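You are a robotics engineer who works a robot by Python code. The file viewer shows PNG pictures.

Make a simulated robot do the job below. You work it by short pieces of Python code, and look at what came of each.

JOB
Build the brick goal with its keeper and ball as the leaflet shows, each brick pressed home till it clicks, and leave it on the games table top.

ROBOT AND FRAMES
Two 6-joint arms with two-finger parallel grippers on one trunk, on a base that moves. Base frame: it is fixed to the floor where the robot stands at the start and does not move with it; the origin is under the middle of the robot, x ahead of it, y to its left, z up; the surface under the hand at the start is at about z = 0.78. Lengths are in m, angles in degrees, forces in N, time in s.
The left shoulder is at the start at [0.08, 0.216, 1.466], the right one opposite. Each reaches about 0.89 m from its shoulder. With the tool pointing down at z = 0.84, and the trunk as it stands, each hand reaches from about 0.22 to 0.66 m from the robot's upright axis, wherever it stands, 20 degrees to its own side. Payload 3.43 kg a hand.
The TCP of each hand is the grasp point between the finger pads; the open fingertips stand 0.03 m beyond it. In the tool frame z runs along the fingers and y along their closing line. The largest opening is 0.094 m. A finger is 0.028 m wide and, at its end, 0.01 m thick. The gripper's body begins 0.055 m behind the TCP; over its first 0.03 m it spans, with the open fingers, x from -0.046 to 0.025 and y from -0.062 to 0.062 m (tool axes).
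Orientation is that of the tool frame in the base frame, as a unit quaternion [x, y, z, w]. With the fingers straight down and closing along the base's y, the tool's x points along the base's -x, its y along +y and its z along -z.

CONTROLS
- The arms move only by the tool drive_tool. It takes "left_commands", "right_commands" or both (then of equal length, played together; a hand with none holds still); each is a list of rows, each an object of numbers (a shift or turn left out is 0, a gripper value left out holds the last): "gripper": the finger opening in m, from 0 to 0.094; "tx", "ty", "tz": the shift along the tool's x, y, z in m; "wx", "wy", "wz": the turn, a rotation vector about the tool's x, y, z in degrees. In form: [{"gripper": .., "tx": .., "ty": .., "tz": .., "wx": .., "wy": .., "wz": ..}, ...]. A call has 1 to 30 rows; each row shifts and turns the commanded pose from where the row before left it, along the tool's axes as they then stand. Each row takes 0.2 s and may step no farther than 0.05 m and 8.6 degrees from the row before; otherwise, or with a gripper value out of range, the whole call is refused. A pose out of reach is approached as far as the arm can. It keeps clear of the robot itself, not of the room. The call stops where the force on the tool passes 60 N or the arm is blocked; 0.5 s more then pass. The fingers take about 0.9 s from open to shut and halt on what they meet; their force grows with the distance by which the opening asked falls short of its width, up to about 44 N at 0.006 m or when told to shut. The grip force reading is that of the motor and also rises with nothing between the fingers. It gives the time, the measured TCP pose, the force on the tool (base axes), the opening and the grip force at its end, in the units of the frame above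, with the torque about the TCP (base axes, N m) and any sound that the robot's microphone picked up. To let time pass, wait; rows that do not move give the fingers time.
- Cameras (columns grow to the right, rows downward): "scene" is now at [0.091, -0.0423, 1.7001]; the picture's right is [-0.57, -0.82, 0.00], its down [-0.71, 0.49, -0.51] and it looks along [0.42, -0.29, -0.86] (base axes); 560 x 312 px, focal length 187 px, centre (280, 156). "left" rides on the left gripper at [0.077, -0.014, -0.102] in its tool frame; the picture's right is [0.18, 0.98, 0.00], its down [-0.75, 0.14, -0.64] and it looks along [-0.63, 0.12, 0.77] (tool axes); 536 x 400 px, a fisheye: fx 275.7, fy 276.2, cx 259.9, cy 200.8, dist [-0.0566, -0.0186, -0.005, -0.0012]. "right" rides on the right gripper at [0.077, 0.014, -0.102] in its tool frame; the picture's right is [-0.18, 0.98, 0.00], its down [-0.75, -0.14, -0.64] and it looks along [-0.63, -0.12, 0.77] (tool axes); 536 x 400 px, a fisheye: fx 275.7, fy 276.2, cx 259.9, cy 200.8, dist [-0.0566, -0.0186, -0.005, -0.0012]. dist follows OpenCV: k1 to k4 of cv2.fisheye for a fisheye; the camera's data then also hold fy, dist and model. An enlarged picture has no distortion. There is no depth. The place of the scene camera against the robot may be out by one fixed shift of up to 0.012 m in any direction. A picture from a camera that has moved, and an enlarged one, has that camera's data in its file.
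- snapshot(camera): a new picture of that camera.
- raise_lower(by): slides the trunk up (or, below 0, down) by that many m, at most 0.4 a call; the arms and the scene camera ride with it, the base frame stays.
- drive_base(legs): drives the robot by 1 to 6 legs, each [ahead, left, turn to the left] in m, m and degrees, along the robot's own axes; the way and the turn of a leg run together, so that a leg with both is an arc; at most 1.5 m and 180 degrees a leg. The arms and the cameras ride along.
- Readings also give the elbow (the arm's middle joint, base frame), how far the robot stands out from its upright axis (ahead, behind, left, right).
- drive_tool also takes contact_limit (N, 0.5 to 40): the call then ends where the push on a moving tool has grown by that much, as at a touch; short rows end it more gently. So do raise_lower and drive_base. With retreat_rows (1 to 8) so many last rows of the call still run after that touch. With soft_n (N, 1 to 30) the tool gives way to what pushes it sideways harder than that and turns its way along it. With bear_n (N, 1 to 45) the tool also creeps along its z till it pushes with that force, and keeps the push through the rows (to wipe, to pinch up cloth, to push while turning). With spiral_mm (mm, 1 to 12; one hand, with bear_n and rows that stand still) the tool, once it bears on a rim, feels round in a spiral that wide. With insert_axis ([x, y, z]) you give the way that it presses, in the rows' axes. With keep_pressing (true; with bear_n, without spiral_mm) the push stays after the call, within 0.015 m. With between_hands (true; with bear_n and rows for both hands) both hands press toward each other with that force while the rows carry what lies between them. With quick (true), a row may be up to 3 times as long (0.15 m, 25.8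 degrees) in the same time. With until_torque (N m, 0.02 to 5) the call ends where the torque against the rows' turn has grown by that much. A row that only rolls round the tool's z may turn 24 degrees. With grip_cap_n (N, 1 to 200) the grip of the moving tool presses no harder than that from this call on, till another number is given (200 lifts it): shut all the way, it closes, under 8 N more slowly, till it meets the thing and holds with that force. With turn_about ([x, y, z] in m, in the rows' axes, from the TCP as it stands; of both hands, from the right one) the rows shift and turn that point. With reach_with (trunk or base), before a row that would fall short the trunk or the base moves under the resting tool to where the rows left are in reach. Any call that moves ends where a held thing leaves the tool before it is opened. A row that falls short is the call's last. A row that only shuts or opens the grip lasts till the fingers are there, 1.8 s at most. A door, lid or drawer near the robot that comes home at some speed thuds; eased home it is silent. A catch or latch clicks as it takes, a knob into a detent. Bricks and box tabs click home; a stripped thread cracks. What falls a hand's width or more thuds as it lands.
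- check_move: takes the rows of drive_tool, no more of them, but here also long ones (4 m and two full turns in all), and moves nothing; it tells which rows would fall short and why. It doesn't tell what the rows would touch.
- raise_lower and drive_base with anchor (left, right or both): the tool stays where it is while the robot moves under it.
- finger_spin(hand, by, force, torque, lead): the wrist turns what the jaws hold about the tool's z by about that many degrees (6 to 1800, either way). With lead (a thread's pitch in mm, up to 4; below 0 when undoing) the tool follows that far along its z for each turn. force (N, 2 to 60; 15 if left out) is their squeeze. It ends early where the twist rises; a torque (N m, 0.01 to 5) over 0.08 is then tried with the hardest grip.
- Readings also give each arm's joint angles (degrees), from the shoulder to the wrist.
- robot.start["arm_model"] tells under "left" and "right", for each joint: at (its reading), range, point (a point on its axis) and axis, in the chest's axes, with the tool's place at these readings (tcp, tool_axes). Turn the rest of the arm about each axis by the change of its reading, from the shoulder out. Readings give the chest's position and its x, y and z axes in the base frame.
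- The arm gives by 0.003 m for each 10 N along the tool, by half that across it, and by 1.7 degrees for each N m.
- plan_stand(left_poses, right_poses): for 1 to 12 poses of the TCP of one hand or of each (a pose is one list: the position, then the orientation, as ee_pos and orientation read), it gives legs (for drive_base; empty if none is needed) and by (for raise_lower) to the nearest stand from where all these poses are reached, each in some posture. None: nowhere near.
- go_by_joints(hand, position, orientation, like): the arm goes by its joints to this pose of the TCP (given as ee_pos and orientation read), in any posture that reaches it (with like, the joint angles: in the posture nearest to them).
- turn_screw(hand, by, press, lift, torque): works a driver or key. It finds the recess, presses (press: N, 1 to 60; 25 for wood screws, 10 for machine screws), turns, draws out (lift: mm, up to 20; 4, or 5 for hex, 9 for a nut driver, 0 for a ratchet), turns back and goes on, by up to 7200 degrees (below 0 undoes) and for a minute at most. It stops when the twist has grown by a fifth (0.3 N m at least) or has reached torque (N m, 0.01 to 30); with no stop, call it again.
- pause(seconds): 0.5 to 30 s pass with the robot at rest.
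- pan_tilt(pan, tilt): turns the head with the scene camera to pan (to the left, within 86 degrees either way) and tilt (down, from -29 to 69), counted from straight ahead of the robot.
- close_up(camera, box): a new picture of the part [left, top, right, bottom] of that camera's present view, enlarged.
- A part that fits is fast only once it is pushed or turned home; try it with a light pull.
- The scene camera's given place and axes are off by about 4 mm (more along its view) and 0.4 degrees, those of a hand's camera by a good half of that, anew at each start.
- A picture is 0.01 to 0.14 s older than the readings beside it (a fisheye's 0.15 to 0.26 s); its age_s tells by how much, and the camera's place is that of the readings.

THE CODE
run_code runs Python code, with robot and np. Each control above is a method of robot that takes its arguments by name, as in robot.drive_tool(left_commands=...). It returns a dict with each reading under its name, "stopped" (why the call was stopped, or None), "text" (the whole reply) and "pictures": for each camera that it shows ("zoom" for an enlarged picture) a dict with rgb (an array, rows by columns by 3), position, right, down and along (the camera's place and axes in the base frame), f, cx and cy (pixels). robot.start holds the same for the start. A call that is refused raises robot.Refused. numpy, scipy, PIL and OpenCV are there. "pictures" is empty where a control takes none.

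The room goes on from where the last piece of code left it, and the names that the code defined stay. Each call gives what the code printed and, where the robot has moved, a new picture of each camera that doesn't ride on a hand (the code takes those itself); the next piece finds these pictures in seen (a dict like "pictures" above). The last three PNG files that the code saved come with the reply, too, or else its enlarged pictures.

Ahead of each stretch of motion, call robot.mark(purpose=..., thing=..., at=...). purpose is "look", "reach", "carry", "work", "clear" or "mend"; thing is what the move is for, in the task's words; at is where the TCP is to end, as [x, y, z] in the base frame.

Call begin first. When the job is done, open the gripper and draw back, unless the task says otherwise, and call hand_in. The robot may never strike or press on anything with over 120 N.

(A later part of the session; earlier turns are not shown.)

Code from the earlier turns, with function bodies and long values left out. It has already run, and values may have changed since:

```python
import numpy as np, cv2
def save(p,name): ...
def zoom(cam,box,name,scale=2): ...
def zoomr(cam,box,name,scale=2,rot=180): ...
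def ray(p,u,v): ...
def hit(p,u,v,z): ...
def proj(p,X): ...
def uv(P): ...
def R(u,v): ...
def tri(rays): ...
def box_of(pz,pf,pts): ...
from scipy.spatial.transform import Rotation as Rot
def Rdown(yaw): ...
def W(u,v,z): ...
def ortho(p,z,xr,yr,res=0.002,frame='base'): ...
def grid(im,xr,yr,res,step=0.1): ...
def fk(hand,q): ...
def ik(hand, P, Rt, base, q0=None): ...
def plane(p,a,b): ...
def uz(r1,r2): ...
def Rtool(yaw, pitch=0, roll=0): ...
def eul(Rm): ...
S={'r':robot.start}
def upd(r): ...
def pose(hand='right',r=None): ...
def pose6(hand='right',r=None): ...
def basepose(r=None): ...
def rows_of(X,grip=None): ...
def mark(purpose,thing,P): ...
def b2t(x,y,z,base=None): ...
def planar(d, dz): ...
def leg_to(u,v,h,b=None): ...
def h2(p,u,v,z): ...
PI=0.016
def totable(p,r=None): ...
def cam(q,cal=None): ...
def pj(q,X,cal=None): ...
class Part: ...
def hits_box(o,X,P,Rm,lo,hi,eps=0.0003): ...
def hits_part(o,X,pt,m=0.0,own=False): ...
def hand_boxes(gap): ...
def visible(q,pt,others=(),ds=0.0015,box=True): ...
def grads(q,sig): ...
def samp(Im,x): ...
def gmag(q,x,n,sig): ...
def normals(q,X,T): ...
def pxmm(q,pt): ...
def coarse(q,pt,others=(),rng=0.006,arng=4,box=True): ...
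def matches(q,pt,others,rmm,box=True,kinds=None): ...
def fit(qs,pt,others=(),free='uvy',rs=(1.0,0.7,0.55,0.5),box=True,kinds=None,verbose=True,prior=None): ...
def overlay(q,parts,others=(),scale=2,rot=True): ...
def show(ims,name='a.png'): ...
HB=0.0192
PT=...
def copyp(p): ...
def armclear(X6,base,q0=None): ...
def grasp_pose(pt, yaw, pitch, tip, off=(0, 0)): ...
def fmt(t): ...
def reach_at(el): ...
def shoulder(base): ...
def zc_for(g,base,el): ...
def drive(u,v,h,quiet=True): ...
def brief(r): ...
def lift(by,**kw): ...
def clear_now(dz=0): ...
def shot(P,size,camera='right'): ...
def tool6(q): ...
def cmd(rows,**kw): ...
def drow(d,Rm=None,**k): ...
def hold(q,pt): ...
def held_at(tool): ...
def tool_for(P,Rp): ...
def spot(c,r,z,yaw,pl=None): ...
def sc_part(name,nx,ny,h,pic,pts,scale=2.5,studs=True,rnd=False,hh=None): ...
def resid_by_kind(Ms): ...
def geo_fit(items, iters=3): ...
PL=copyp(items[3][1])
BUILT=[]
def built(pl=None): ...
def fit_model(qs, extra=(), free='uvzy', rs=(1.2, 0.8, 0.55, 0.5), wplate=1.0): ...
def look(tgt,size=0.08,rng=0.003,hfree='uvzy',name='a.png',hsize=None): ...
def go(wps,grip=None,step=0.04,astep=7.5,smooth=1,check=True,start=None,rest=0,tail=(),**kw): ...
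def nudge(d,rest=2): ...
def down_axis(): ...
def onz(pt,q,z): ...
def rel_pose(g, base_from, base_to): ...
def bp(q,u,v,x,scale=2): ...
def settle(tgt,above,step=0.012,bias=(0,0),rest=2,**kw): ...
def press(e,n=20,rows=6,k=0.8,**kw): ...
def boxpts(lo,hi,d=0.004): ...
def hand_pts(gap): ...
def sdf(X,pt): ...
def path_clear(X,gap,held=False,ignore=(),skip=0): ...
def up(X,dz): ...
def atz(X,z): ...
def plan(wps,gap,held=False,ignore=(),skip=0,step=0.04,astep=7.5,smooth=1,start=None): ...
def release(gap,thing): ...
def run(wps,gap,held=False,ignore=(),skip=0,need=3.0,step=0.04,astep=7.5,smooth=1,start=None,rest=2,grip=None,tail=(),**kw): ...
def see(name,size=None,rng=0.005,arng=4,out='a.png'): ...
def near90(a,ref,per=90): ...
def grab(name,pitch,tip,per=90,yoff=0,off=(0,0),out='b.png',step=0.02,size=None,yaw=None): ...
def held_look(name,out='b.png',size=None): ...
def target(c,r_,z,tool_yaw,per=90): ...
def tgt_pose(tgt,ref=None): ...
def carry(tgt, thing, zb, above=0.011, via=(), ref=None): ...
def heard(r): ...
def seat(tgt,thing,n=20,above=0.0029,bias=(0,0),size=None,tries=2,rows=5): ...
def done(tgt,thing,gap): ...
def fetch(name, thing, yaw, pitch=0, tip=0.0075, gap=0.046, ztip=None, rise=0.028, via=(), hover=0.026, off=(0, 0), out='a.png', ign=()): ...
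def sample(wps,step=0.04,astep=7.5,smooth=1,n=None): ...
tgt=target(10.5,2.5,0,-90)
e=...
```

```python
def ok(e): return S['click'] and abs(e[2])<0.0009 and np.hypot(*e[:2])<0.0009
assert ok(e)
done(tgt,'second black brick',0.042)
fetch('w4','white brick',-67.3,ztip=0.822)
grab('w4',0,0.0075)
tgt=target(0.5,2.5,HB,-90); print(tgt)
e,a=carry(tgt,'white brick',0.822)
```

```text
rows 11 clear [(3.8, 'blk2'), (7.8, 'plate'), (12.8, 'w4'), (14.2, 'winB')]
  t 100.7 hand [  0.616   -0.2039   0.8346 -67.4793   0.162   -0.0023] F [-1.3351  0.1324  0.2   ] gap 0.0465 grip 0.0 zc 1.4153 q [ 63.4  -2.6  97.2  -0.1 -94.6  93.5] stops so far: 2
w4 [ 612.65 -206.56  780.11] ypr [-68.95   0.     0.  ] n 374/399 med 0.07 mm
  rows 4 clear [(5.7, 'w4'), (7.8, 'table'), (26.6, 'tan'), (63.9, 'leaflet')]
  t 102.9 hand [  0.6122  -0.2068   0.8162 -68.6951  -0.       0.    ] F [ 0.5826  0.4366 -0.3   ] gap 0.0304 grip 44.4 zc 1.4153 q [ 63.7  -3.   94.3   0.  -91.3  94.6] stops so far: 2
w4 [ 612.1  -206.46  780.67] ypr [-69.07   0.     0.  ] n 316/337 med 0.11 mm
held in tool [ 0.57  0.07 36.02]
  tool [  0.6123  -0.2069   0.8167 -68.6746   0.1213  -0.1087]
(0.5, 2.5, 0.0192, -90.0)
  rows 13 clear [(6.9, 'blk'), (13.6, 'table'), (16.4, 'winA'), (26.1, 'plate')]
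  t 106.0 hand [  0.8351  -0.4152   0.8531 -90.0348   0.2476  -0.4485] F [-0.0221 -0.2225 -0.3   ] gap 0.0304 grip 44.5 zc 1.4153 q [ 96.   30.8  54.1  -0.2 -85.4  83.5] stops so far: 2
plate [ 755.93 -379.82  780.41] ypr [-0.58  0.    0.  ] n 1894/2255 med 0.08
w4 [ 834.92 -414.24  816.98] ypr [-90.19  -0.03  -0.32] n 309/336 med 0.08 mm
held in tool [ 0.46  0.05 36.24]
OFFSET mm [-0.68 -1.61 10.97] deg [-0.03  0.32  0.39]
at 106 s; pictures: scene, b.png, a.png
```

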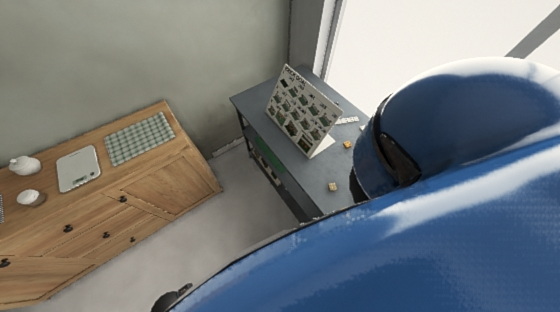

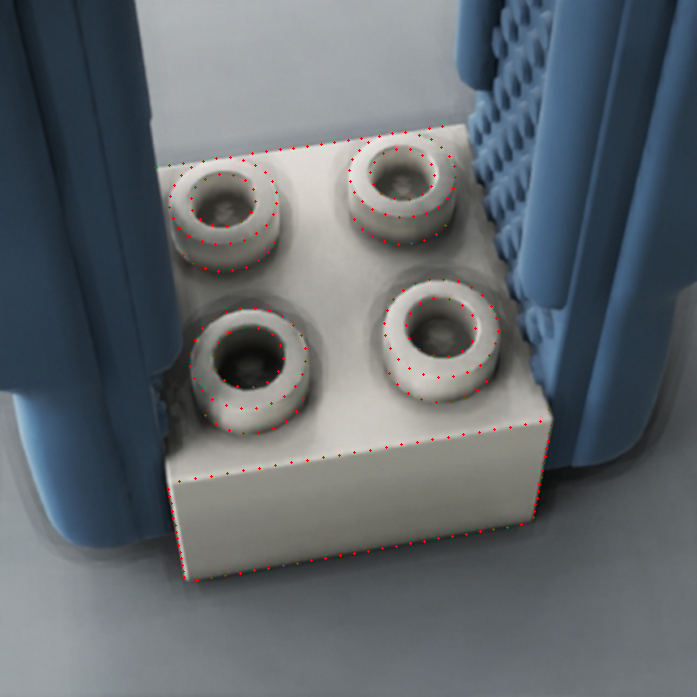

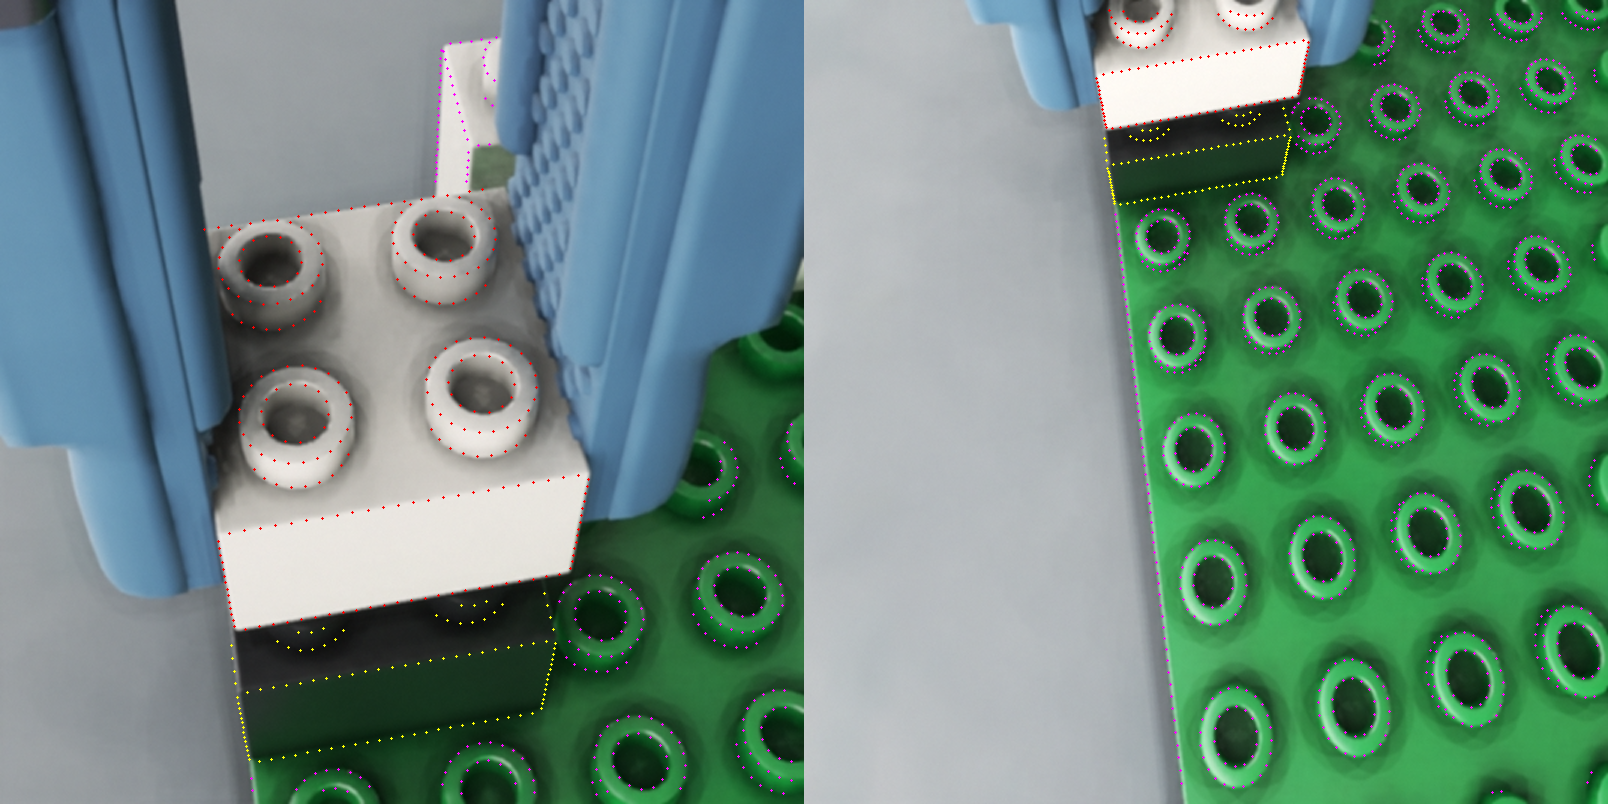

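```python
def look(tgt,size=0.08,rng=0.003,hfree=None,name='a.png',hsize=None,extra=()):
    P,Rp=spot(*tgt); h=held_at(pose()); hfree=hfree or ('uvz' if h.rnd else 'uvzy')
    qh=shot(h.P+[0,0,h.h*0.6],hsize or size); h=held_at(qh['tool'])
    o=cam(qh)[0]; back=np.r_[(o-P)[:2],0]; back/=np.linalg.norm(back)
    qp=shot(np.r_[P[:2],PL.P[2]+PL.h]+back*S.get('back',0.04),0.12); qs=[qp,qh]+[shot(x,s_) for x,s_ in extra]
    if rng: coarse(qp,PL,[h]+built(),rng=rng,arng=0.6)
    fit_model(qs,[h],rs=(1.2,0.8)); fit_model(qs,[h],free='uvzrpy',rs=(0.7,0.5,0.5))
    Rf=Rot.from_euler('z',PL.ypr()[0],degrees=True).as_matrix()@PL.R.T
    if np.degrees(np.linalg.norm(Rot.from_matrix(Rf).as_rotvec()))>1.2: print('PLATE TILTED?')
    PL.P=Rf@(PL.P-o)+o; PL.R=Rf@PL.R
    for q_ in qs:
        q_['Rc0']=Rf@q_['Rc0']; q_['tool']=(Rf@(q_['tool'][0]-o)+o,Rf@q_['tool'][1])
    h=held_at(qh['tool']); fit([qh]+qs[2:],h,built(),free=hfree); hold(qh,h)
    P,Rp=spot(*tgt); e=h.P-P; a=Rot.from_matrix(h.R@Rp.T).as_rotvec(degrees=True)
    print('OFFSET mm',np.round(e*1000,2),'deg',np.round(a,2))
    show([overlay(qh,[h]+built()+[PL],scale=1.5),overlay(qp,[h]+built()+[PL],scale=1.5)],name)
    S['q']=qh; S['qs']=qs; return e,a
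e,a=look(tgt,size=0.07)
e,a=seat(tgt,'white brick')
```

```text
plate [ 755.93 -379.82  780.35] ypr [-0.57  0.    0.  ] n 2143/2542 med 0.08
plate [ 756.02 -379.86  780.11] ypr [-0.54 -0.42 -0.13] n 2180/2548 med 0.08
w4 [ 833.92 -413.91  816.94] ypr [-90.2    0.1   -0.74] n 314/336 med 0.07 mm
held in tool [ 0.45  0.06 36.2 ]
OFFSET mm [-0.53 -1.72 10.65] deg [0.11 0.74 0.34]
  t 107.3 hand [  0.8349  -0.4121   0.8457 -90.5448   0.3228   0.4736] F [-0.5469 -0.53    2.7   ] gap 0.0304 grip 44.4 zc 1.4154 q [ 95.6  30.5  53.3  -0.4 -83.3  84.5] stops so far: 2
plate [ 755.75 -379.1   779.23] ypr [-0.51  0.    0.  ] n 2252/2618 med 0.09
plate [ 755.82 -379.15  779.06] ypr [-0.48 -0.34 -0.22] n 2277/2620 med 0.08
w4 [ 835.   -410.    808.84] ypr [-90.64  -0.12   0.33] n 305/336 med 0.07 mm
held in tool [ 0.43  0.06 36.2 ]
OFFSET mm [0.45 1.16 3.81] deg [-0.12 -0.33 -0.16]
  t 108.2 hand [  0.8364  -0.4128   0.8462 -90.5445   0.2281   0.5382] F [-0.975   0.5911  2.8   ] gap 0.0304 grip 44.7 zc 1.4153 q [ 95.7  30.6  53.1  -0.3 -83.3  84.3] stops so far: 2
plate [ 755.03 -379.69  779.82] ypr [-0.66  0.    0.  ] n 2182/2529 med 0.09
plate [ 755.1  -379.71  779.66] ypr [-0.63 -0.32 -0.12] n 2192/2535 med 0.08
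w4 [ 834.28 -411.38  809.6 ] ypr [-90.7   -0.08   0.3 ] n 306/336 med 0.07 mm
held in tool [ 0.47  0.08 36.11]
OFFSET mm [0.48 0.84 3.92] deg [-0.08 -0.3  -0.07]
  t 109.1 hand [  0.8362  -0.413    0.8462 -90.5451   0.2926   0.6329] F [0.056  2.3763 4.5   ] gap 0.0304 grip 44.3 zc 1.4153 q [ 95.8  30.5  53.2  -0.3 -83.2  84.3] stops so far: 2
plate [ 755.01 -379.64  779.82] ypr [-0.66  0.    0.  ] n 2214/2606 med 0.08
plate [ 755.08 -379.66  779.69] ypr [-0.64 -0.29 -0.09] n 2226/2583 med 0.09
w4 [ 834.34 -411.56  809.67] ypr [-90.71  -0.12   0.44] n 304/336 med 0.07 mm
held in tool [ 0.5   0.09 36.07]
OFFSET mm [0.46 0.72 3.99] deg [-0.13 -0.44 -0.07]
  t 110.5 hand [  0.8362  -0.413    0.8461 -90.5454   0.3874   0.5683] F [-1.7955  2.7397 19.4   ] gap 0.0304 grip 44.1 zc 1.4159 q [ 95.7  31.2  51.7  -0.4 -82.5  84.3] stops so far: 2
plate [ 755.34 -380.06  779.28] ypr [-0.74  0.    0.  ] n 2232/2610 med 0.08
plate [ 755.38 -380.09  779.2 ] ypr [-0.72 -0.18 -0.12] n 2246/2594 med 0.09
w4 [ 834.86 -412.12  808.81] ypr [-90.7   -0.22   0.41] n 305/336 med 0.08 mm
held in tool [ 0.46  0.07 36.17]
OFFSET mm [0.42 0.63 3.82] deg [-0.23 -0.4   0.02]
at 111 s; pictures: scene, a.png, c.png
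```

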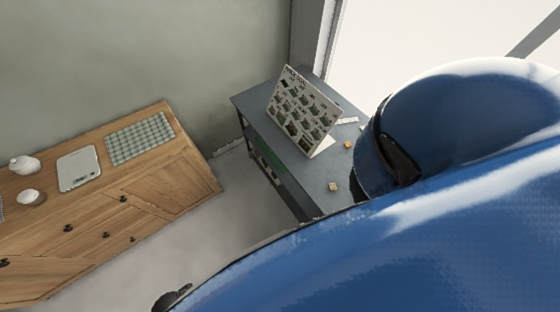

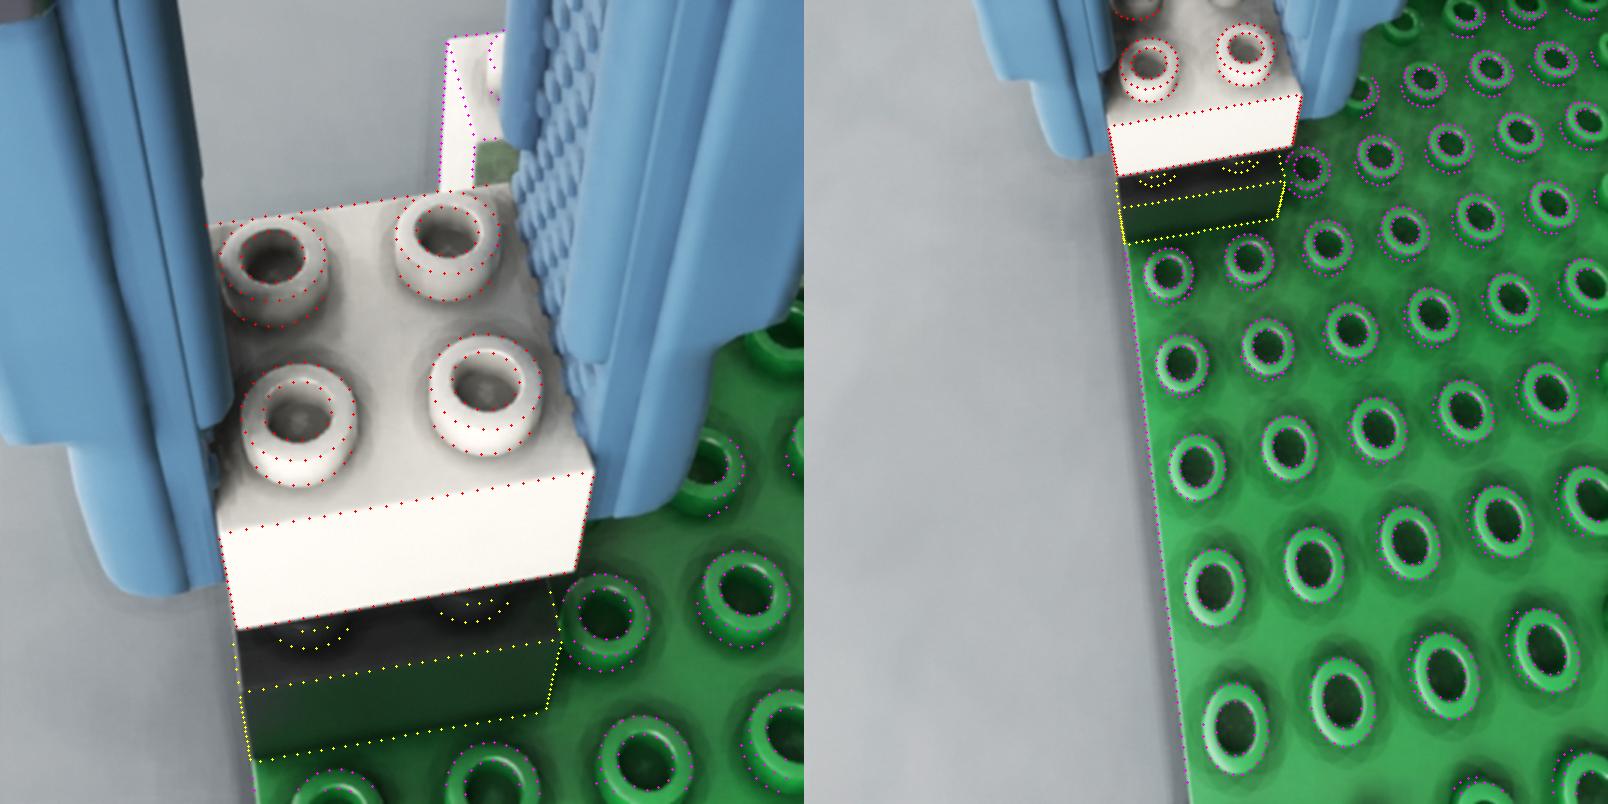

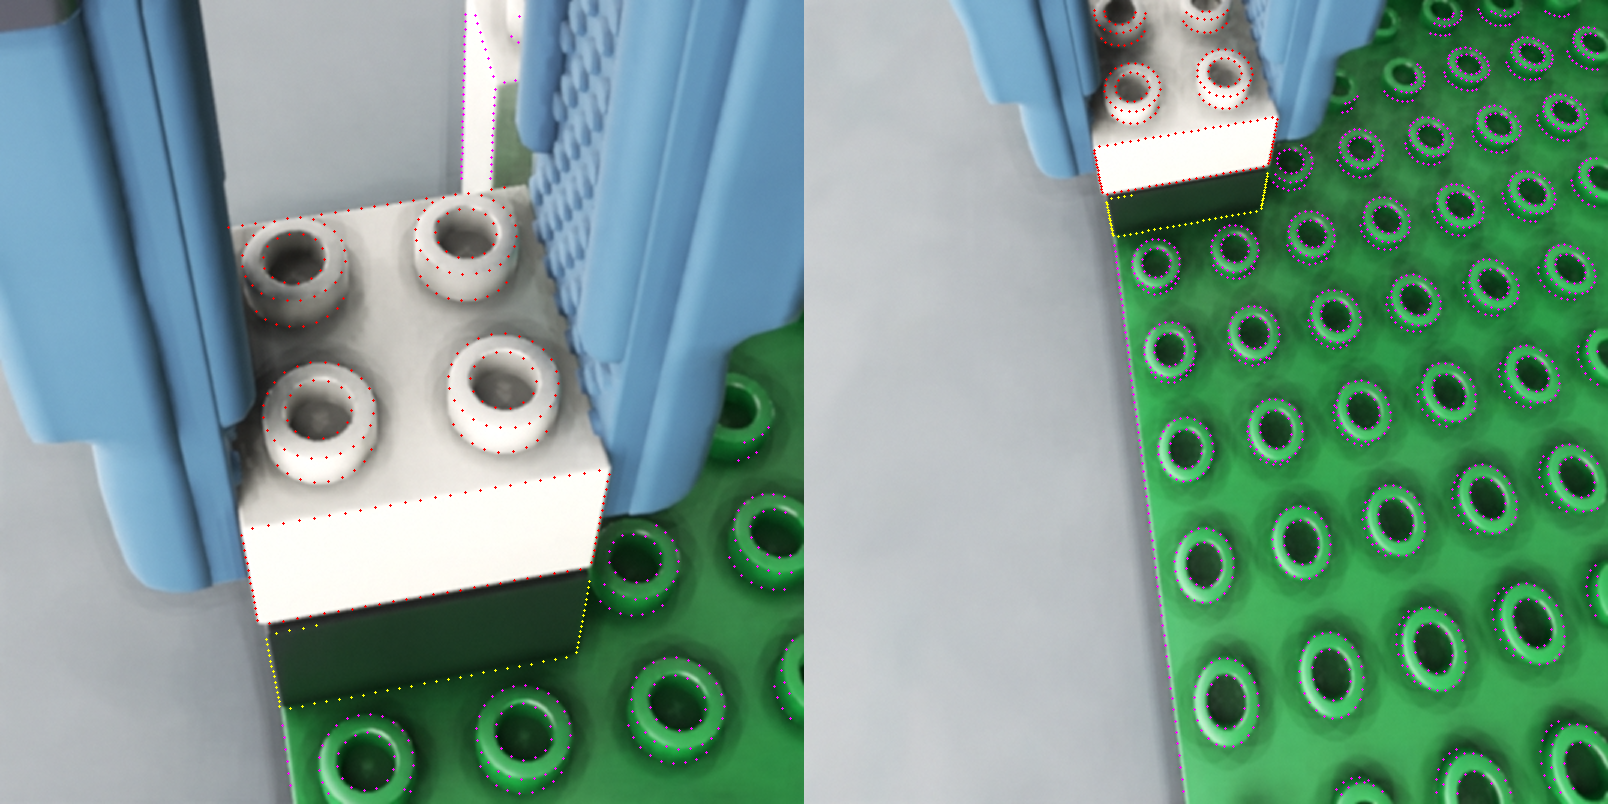

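```python
mark('mend','white brick',tgt_pose(tgt))
nudge([0,0,0.0015],3); e,a=look(tgt,size=0.07,name='c.png')
```

```text
t 111.4 hand [  0.8364  -0.4131   0.8461 -90.5456   0.4821   0.5038] F [-2.1199  2.1877 18.4   ] gap 0.0304 grip 44.1 zc 1.4150 q [ 95.7  31.1  52.   -0.4 -82.7  84.3] stops so far: 2
plate [ 755.4  -380.12  779.29] ypr [-0.75  0.    0.  ] n 2229/2594 med 0.08
plate [ 755.41 -380.15  779.24] ypr [-0.74 -0.09 -0.15] n 2237/2595 med 0.08
w4 [ 835.17 -412.12  808.69] ypr [-90.72  -0.2    0.49] n 309/336 med 0.07 mm
held in tool [ 0.47  0.07 36.14]
OFFSET mm [0.42 0.62 3.83] deg [-0.21 -0.49  0.02]
at 111 s; pictures: scene, c.png
```

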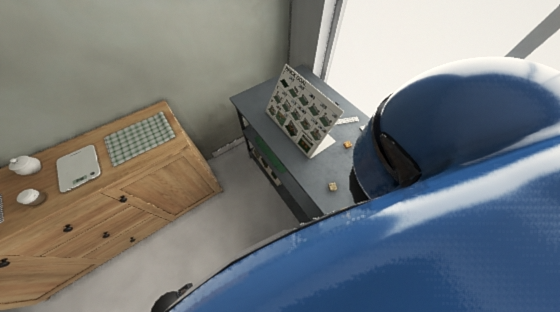

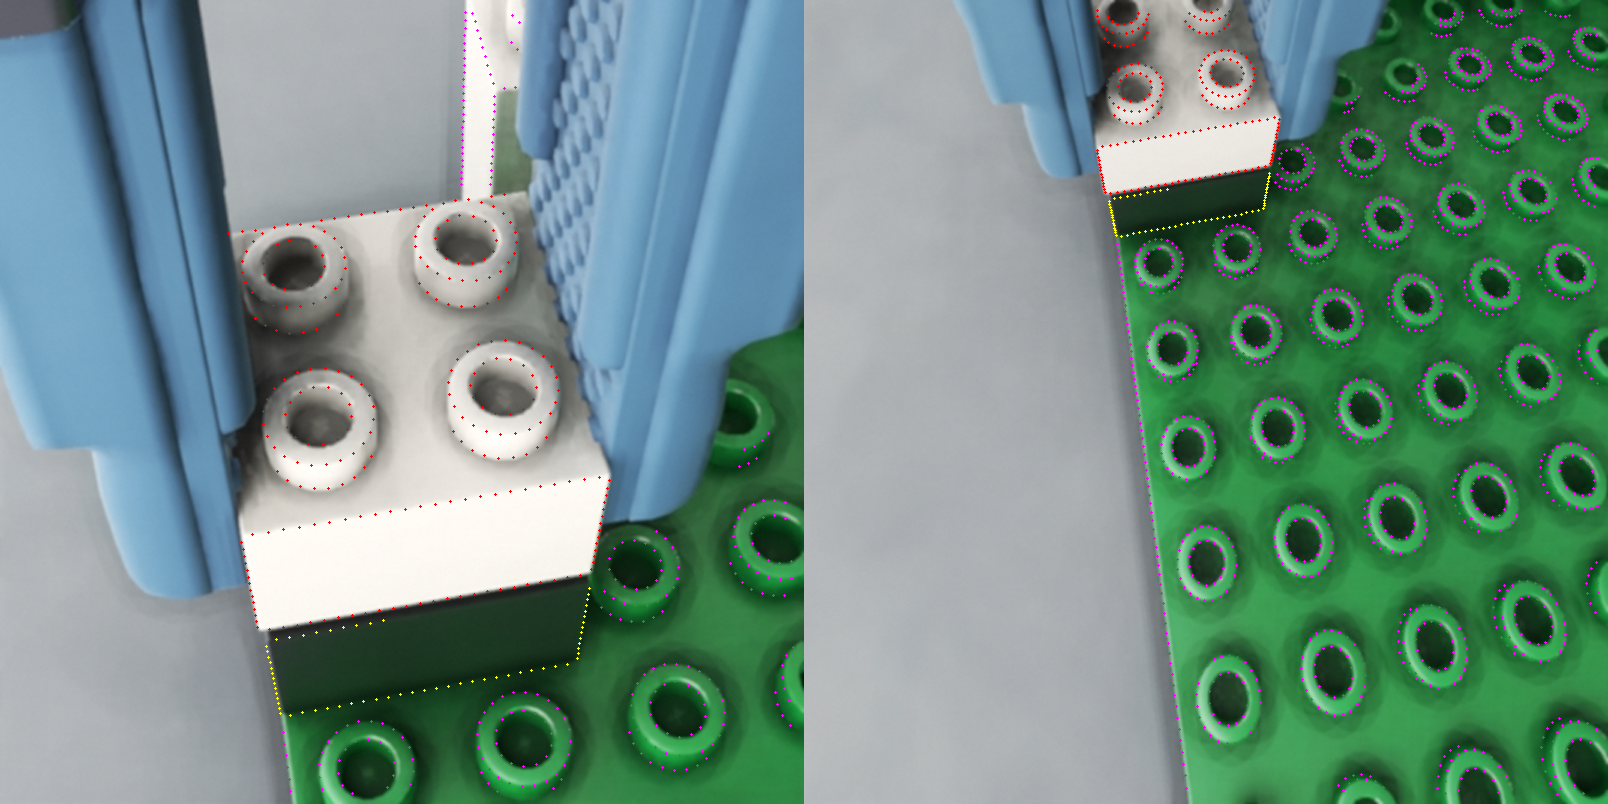

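```python
def feel(tgt,n=20,sp=2,size=0.07):
    r=cmd([dict(tx=0.0)]*3,bear_n=n,insert_axis=down_axis(),spiral_mm=sp); S['click']='click' in heard(r)
    return look(tgt,size=size,name='c.png',rng=0.007)
mark('work','white brick',tgt_pose(tgt))
e,a=feel(tgt,sp=1.5)
```

```text
t 127.9 hand [  0.8341  -0.4156   0.8427 -91.6851  -0.222    1.5253] F [1.5253 1.3317 8.1   ] gap 0.0304 grip 44.1 zc 1.4150 q [ 96.3  29.9  53.5   0.3 -82.   84.7] the right tool went since the first touch: [-0.0021, -0.0024, -0.0038] stops so far: 2
plate [ 756.06 -380.14  780.04] ypr [-1.61  0.    0.  ] n 2230/2605 med 0.09
plate [ 756.11 -380.17  779.93] ypr [-1.58 -0.24 -0.14] n 2275/2612 med 0.08
w4 [ 834.46 -414.16  806.12] ypr [-91.68   0.34   1.42] n 308/336 med 0.08 mm
held in tool [ 0.49  0.12 35.99]
OFFSET mm [-0.06 -0.21  0.33] deg [ 0.3  -1.43 -0.1 ]
at 128 s; pictures: scene, c.png
```

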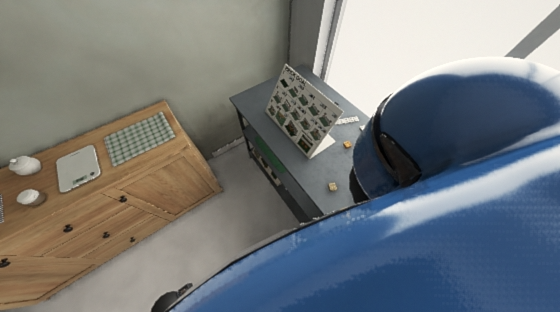

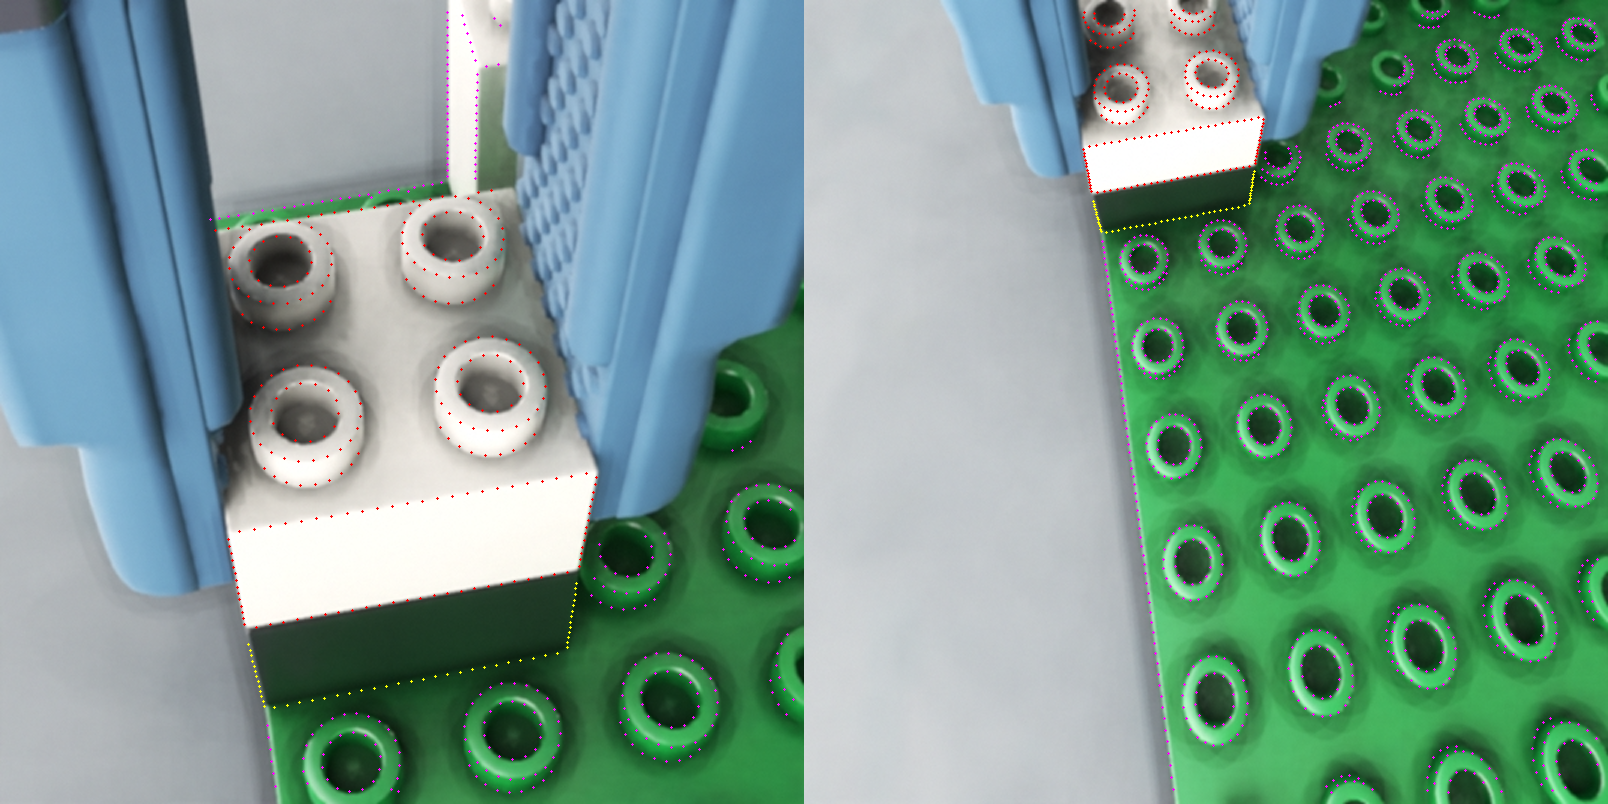

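```python
Rm=S['q']['tool'][1]; w=Rm.T@(-a*np.array([1,1,0])*0.8)
r=cmd([dict(wx=float(w[0]),wy=float(w[1]),wz=float(w[2]))]+[dict(tx=0.0)]*5,bear_n=22,insert_axis=down_axis(),turn_about=[float(x) for x in S['H'][0]])
S['click']='click' in heard(r); e,a=look(tgt,size=0.07,name='c.png')
```

```text
t 129.3 hand [  0.8346  -0.4157   0.8425 -90.8605  -0.2172   0.7007] F [-0.1886  2.1759 22.3   ] gap 0.0304 grip 44.0 zc 1.4140 q [ 96.3  31.3  50.9   0.3 -81.6  83.9] heard: click stops so far: 2
plate [ 756.57 -381.4   779.18] ypr [-1.38  0.    0.  ] n 2307/2669 med 0.09
plate [ 756.62 -381.41  779.07] ypr [-1.36 -0.22 -0.05] n 2316/2675 med 0.09
w4 [ 835.12 -415.39  804.9 ] ypr [-90.93   0.41   0.67] n 302/336 med 0.08 mm
held in tool [ 0.45  0.06 36.17]
OFFSET mm [-0.1  -0.24 -0.08] deg [ 0.4  -0.68  0.43]
at 129 s; pictures: scene, c.png
```

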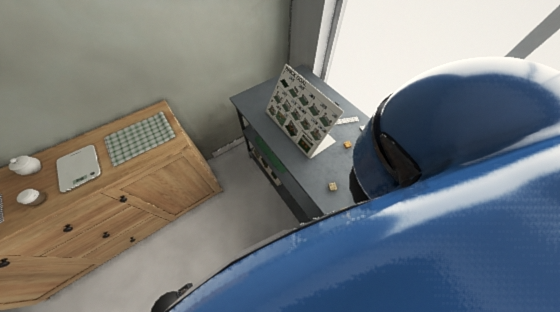

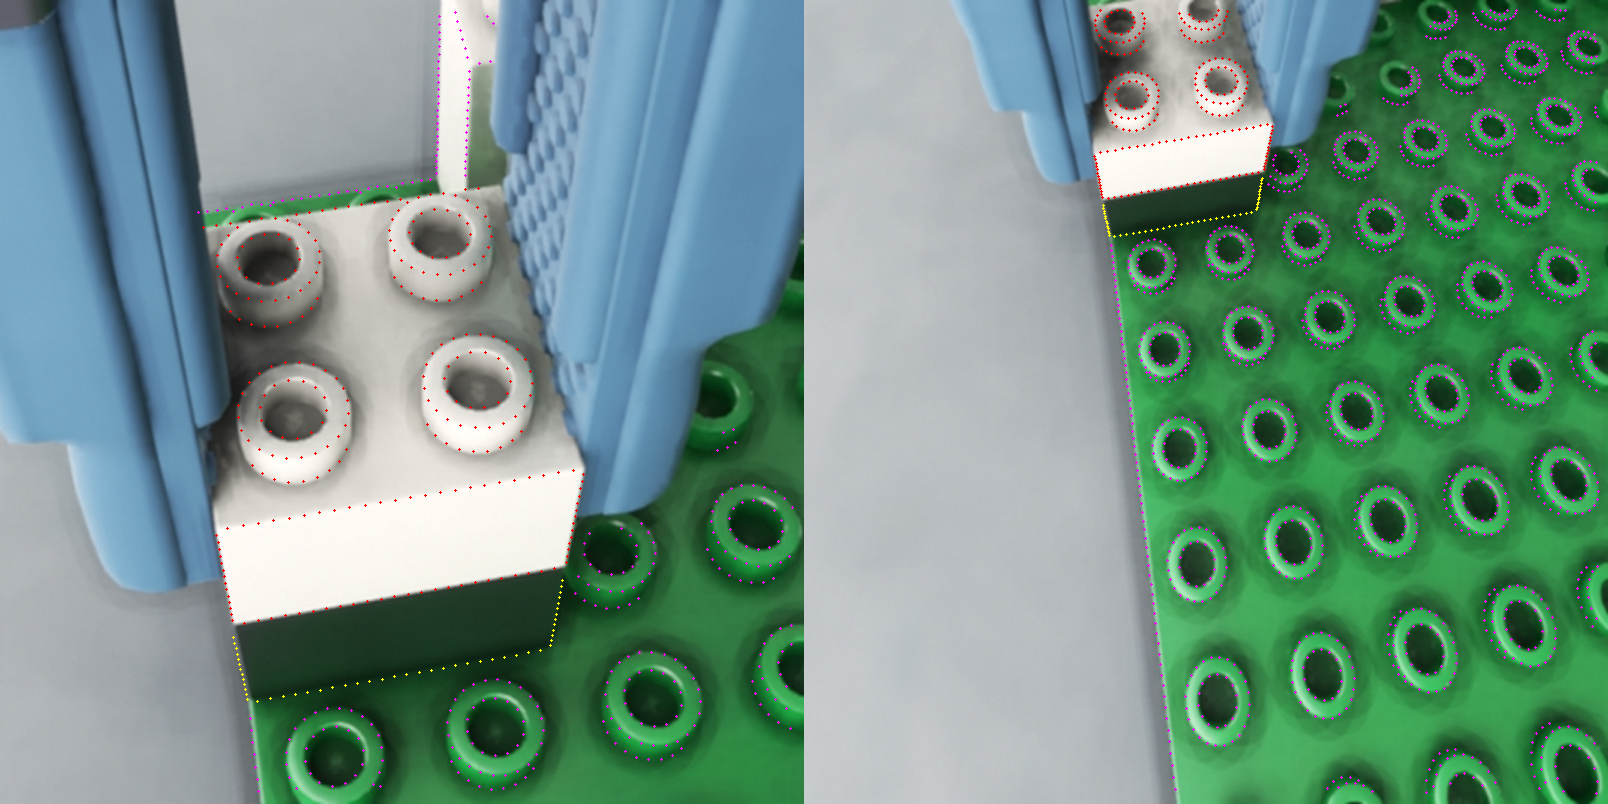

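```python
assert ok(e)
def settle(tgt,above,step=0.012,bias=(0,0),rest=2,tilt=0.8,**kw):
    P,Rp=spot(*tgt); t6=tool6(S['q']); h=held_at(S['q']['tool']); a=Rot.from_matrix(Rp@h.R.T).as_rotvec(degrees=True)
    if np.hypot(a[0],a[1])<tilt: a[:2]=0
    if abs(a[2])<0.3 or h.rnd: a[2]=0
    X=tool_for(P+[bias[0],bias[1],above],Rot.from_rotvec(a,degrees=True).as_matrix()@h.R); X[3]=t6[3]+(X[3]-t6[3]+180)%360-180
    return go([X],start=t6,step=step,rest=rest,**kw)
def slide(e,extra=0.001):
    d=-np.array([x+np.sign(x)*extra*min(1,abs(x)/0.0004) for x in e[:2]]); Rm=S['q']['tool'][1]
    return cmd([drow([d[0]/3,d[1]/3,0],Rm)]*3+[dict(tx=0.0)]*3)
def seat(tgt,thing,n=20,above=0.003,bias=(0,0),size=None,tries=2,rows=5,**kw):
    size=size or max(0.07,max(S['held'].nx,S['held'].ny)*PI*1.25); S['click']=False
    mark('work',thing,tgt_pose(tgt)); settle(tgt,above,bias=bias,step=0.005)
    e,a=look(tgt,size=size,name='c.png',**kw)
    for k in range(tries+1):
        if np.hypot(e[0],e[1])<0.0005 or e[2]<0.0033: break
        if np.hypot(e[0],e[1])>0.004 or k==tries: print('NOT ENGAGED'); return e,a
        slide(e,0.001 if k==0 else 0.0005); e,a=look(tgt,size=size,name='c.png',**kw)
    r=press([0,0,0],n=n,rows=rows); S['click']='click' in heard(r)
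    return look(tgt,size=size,name='c.png',**kw)
def far_fetch(name,thing,yaw,pitch,tip=0.0075,gap=0.046,el=30,base=None,hover=0.026,rise=0.028,via=(),off=(0,0),ign=()):
    g=grasp_pose(PT[name],yaw,pitch,tip,off); b=basepose(); base=list(b[:3]) if base is None else list(base); zc=zc_for(g,base,el)
    print('  grasp',g,'zc',zc,fmt(armclear(g,base+[zc])))
    pre=rel_pose(g,base+[zc],b); mark('reach',thing,g); g0=S['pre'][0]['gripper'] if S.get('pre') else S['r']['right_finger_gap']
    run([up(pose6(),rise)]+list(via)+[pre],min(gap,g0),skip=0.004,grip=lambda i,n:gap if i>=3 else None,need=2.0,rest=0,ignore=ign)
    if np.linalg.norm(np.array(base[:2])-b[:2])>0.005: drive(*base)
    lift(g[2]+hover-pose6()[2])
    return see(name)
def far_grab(name,pitch,tip,per=90,yoff=0,off=(0,0),size=None,arm=0.003,yaw=None):
    pt=PT[name]; t6=tool6(S['q']); yaw=near90(pt.ypr()[0]+yoff,t6[3],per) if yaw is None else yaw; g=grasp_pose(pt,yaw,pitch,tip,off); d=g[:3]-t6[:3]
    print('  delta',np.round(d*1000,1),round(yaw-t6[3],2)); return g,t6
done(tgt,'white brick',0.042)
far_fetch('w1','white brick',-2.2,15,tip=0.005,el=40)
```

```text
grasp [ 0.9875 -0.388   0.8166 -2.2    15.      0.    ] zc 1.2258609877491509 q [ 92.  53.  40.   0. -78.  -1.] err 0.0000 {'fore': 0.336, 'upper': 0.34, 'wrist': 0.426, 'hand': 0.377}
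  rows 16 clear [(4.8, 'w4'), (12.1, 'blk'), (17.4, 'winA'), (27.8, 'plate')]
  t 133.6 hand [ 0.9857 -0.3866  0.9924 -1.9222 14.7404  0.1622] F [ 0.5657 -0.6403  0.5   ] gap 0.0465 grip 0.0 zc 1.4137 q [ 92.4  51.7  39.9   0.4 -76.9  -1.1] stops so far: 2
  t 136.0 hand [ 0.9876 -0.3873  0.8434 -2.0373 14.7374  0.177 ] F [ 0.1291 -0.0577  0.    ] gap 0.0465 grip 0.1 zc 1.2631 q [ 92.4  51.9  39.6   0.4 -76.7  -1. ] stops so far: 2
w1 [ 991.35 -389.54  780.55] ypr [-2.54  0.    0.  ] n 357/391 med 0.08 mm
at 136 s; pictures: scene, a.png
```

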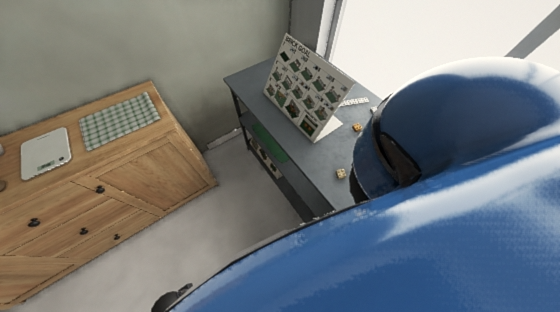

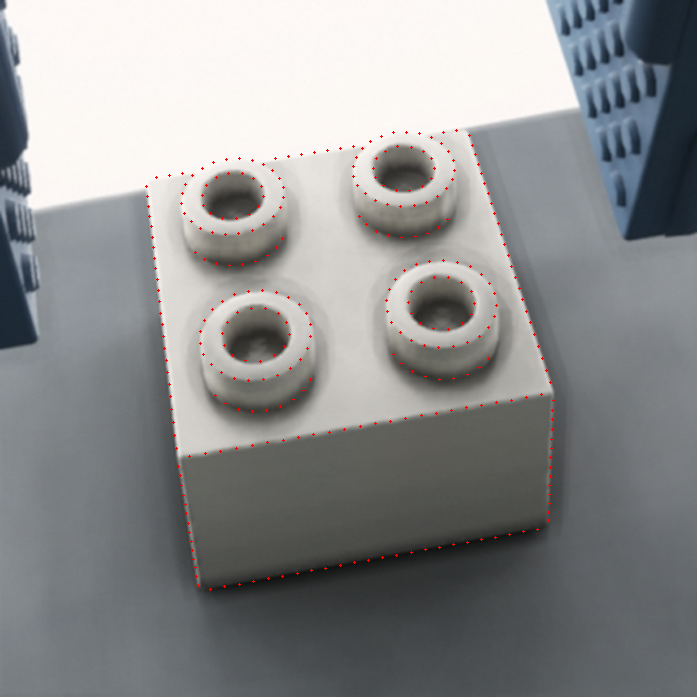

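```python
def carry_down(tgt,thing,above=0.011,via=(),ref=None,pre=0.03):
    X=tgt_pose(tgt,ref); mark('carry',thing,X)
    run(list(via)+[up(X,above+pre),up(X,above)],S['r']['right_finger_gap'],held=True,step=0.035)
    return look(tgt,rng=0.004,size=max(0.07,max(S['held'].nx,S['held'].ny)*PI*1.25))
grab('w1',15,0.005)
tgt=target(10.5,2.5,HB,-90); print(tgt)
mark('carry','white brick',tgt_pose(tgt))
lift(1.39-basepose()[3])
e,a=carry_down(tgt,'white brick')
```

```text
rows 4 clear [(5.8, 'table'), (7.0, 'w1'), (49.1, 'w4'), (66.6, 'blk')]
  t 138.3 hand [ 0.9876 -0.3885  0.8169 -2.831  14.8373 -0.1727] F [-0.0493  0.4094  0.7   ] gap 0.0306 grip 44.5 zc 1.2631 q [ 92.3  53.2  31.9  -0.1 -70.3   0. ] stops so far: 2
w1 [ 993.74 -388.52  779.7 ] ypr [-3.32  0.    0.  ] n 263/319 med 0.09 mm
held in tool [ 3.68  0.05 37.2 ]
  tool [ 0.9877 -0.3882  0.8166 -2.7895 14.9085 -0.1169]
(10.5, 2.5, 0.0192, -90.0)
  t 140.3 hand [ 0.9867 -0.388   0.9416 -2.831  14.8373 -0.1727] F [-0.3431  0.6183  0.1   ] gap 0.0306 grip 44.2 zc 1.3903 q [ 92.3  53.   32.6  -0.1 -70.8   0.1] stops so far: 2
  rows 16 clear [(6.9, 'blk2'), (16.4, 'winB'), (26.1, 'plate'), (36.7, 'table')]
  t 144.0 hand [  0.6759  -0.406    0.8549 -90.8767  14.6635  -0.0764] F [-0.0357  0.0934 -1.    ] gap 0.0306 grip 44.5 zc 1.3903 q [  89.3    1.8   99.   -15.1 -100.7   88. ] stops so far: 2
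plate [ 759.25 -381.39  780.15] ypr [-1.27  0.    0.  ] n 2041/2309 med 0.08
plate [ 759.25 -381.48  780.04] ypr [-1.27  0.01 -0.23] n 2112/2297 med 0.08
w1 [ 676.49 -410.57  816.88] ypr [-91.15   0.27   0.13] n 297/321 med 0.05 mm
held in tool [ 3.85  0.09 37.04]
OFFSET mm [-2.1   0.5  11.53] deg [ 0.27 -0.14  0.13]
at 144 s; pictures: scene, b.png, a.png
```

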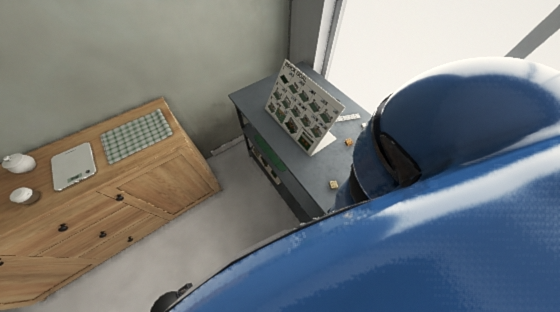

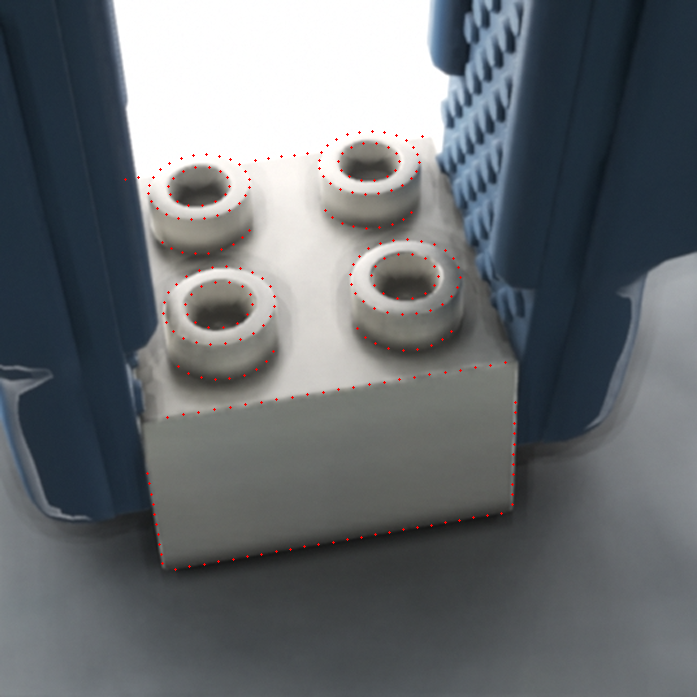

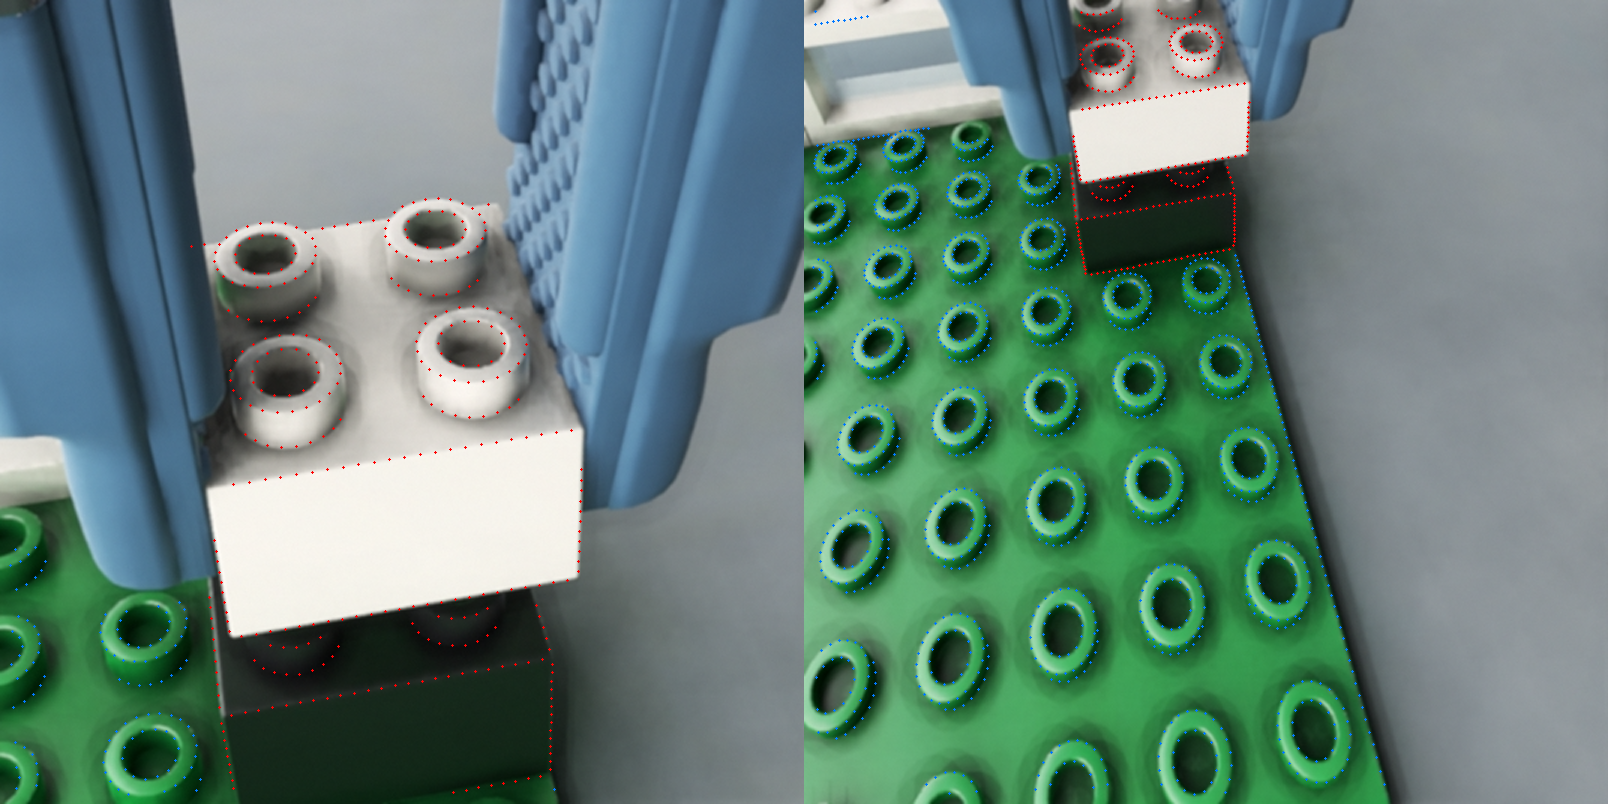

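```python
e,a=seat(tgt,'white brick')
```

```text
t 145.3 hand [  0.6768  -0.4052   0.8448 -90.8767  14.6635  -0.0764] F [ 0.7746 -0.3465  0.4   ] gap 0.0306 grip 44.1 zc 1.3903 q [ 89.3   2.   97.4 -15.  -99.3  88.5] stops so far: 2
plate [ 759.3  -381.26  778.28] ypr [-1.16  0.    0.  ] n 2099/2384 med 0.08
plate [ 759.31 -381.33  778.25] ypr [-1.15 -0.05 -0.18] n 2185/2382 med 0.09
w1 [ 678.   -410.18  807.4 ] ypr [-91.02   0.26   0.05] n 294/321 med 0.05 mm
held in tool [ 3.85  0.08 37.05]
OFFSET mm [-0.58  1.08  3.84] deg [ 0.26 -0.05  0.13]
  t 146.6 hand [  0.6787  -0.4082   0.8454 -90.7173  14.8252  -0.0663] F [ 0.2582 -0.1155  0.1   ] gap 0.0306 grip 44.2 zc 1.3903 q [ 89.7   2.2  97.1 -15.  -99.1  88.1] stops so far: 2
plate [ 758.98 -381.83  779.42] ypr [-0.95  0.    0.  ] n 2109/2359 med 0.08
plate [ 758.99 -381.88  779.37] ypr [-0.95 -0.03 -0.14] n 2162/2358 med 0.08
w1 [ 678.36 -412.44  808.21] ypr [-91.12   0.26   0.03] n 292/321 med 0.05 mm
held in tool [ 3.88  0.13 36.94]
OFFSET mm [-0.05 -0.25  3.45] deg [ 0.26 -0.04 -0.18]
  t 148.0 hand [  0.6788  -0.4086   0.842  -90.8933  14.8851   0.0523] F [-1.7886 -0.3619 21.6   ] gap 0.0306 grip 44.6 zc 1.3914 q [ 89.6   2.4  95.9 -15.1 -98.2  88.4] heard: click stops so far: 2
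plate [ 759.62 -380.69  778.84] ypr [-0.97  0.    0.  ] n 2033/2287 med 0.08
plate [ 759.65 -380.74  778.86] ypr [-0.96 -0.12 -0.15] n 2114/2286 med 0.08
w1 [ 678.78 -411.36  803.89] ypr [-91.15   0.15   0.12] n 292/320 med 0.06 mm
held in tool [ 3.81  0.08 37.06]
OFFSET mm [-0.05 -0.32 -0.23] deg [ 0.15 -0.13 -0.2 ]
at 148 s; pictures: scene, c.png
```

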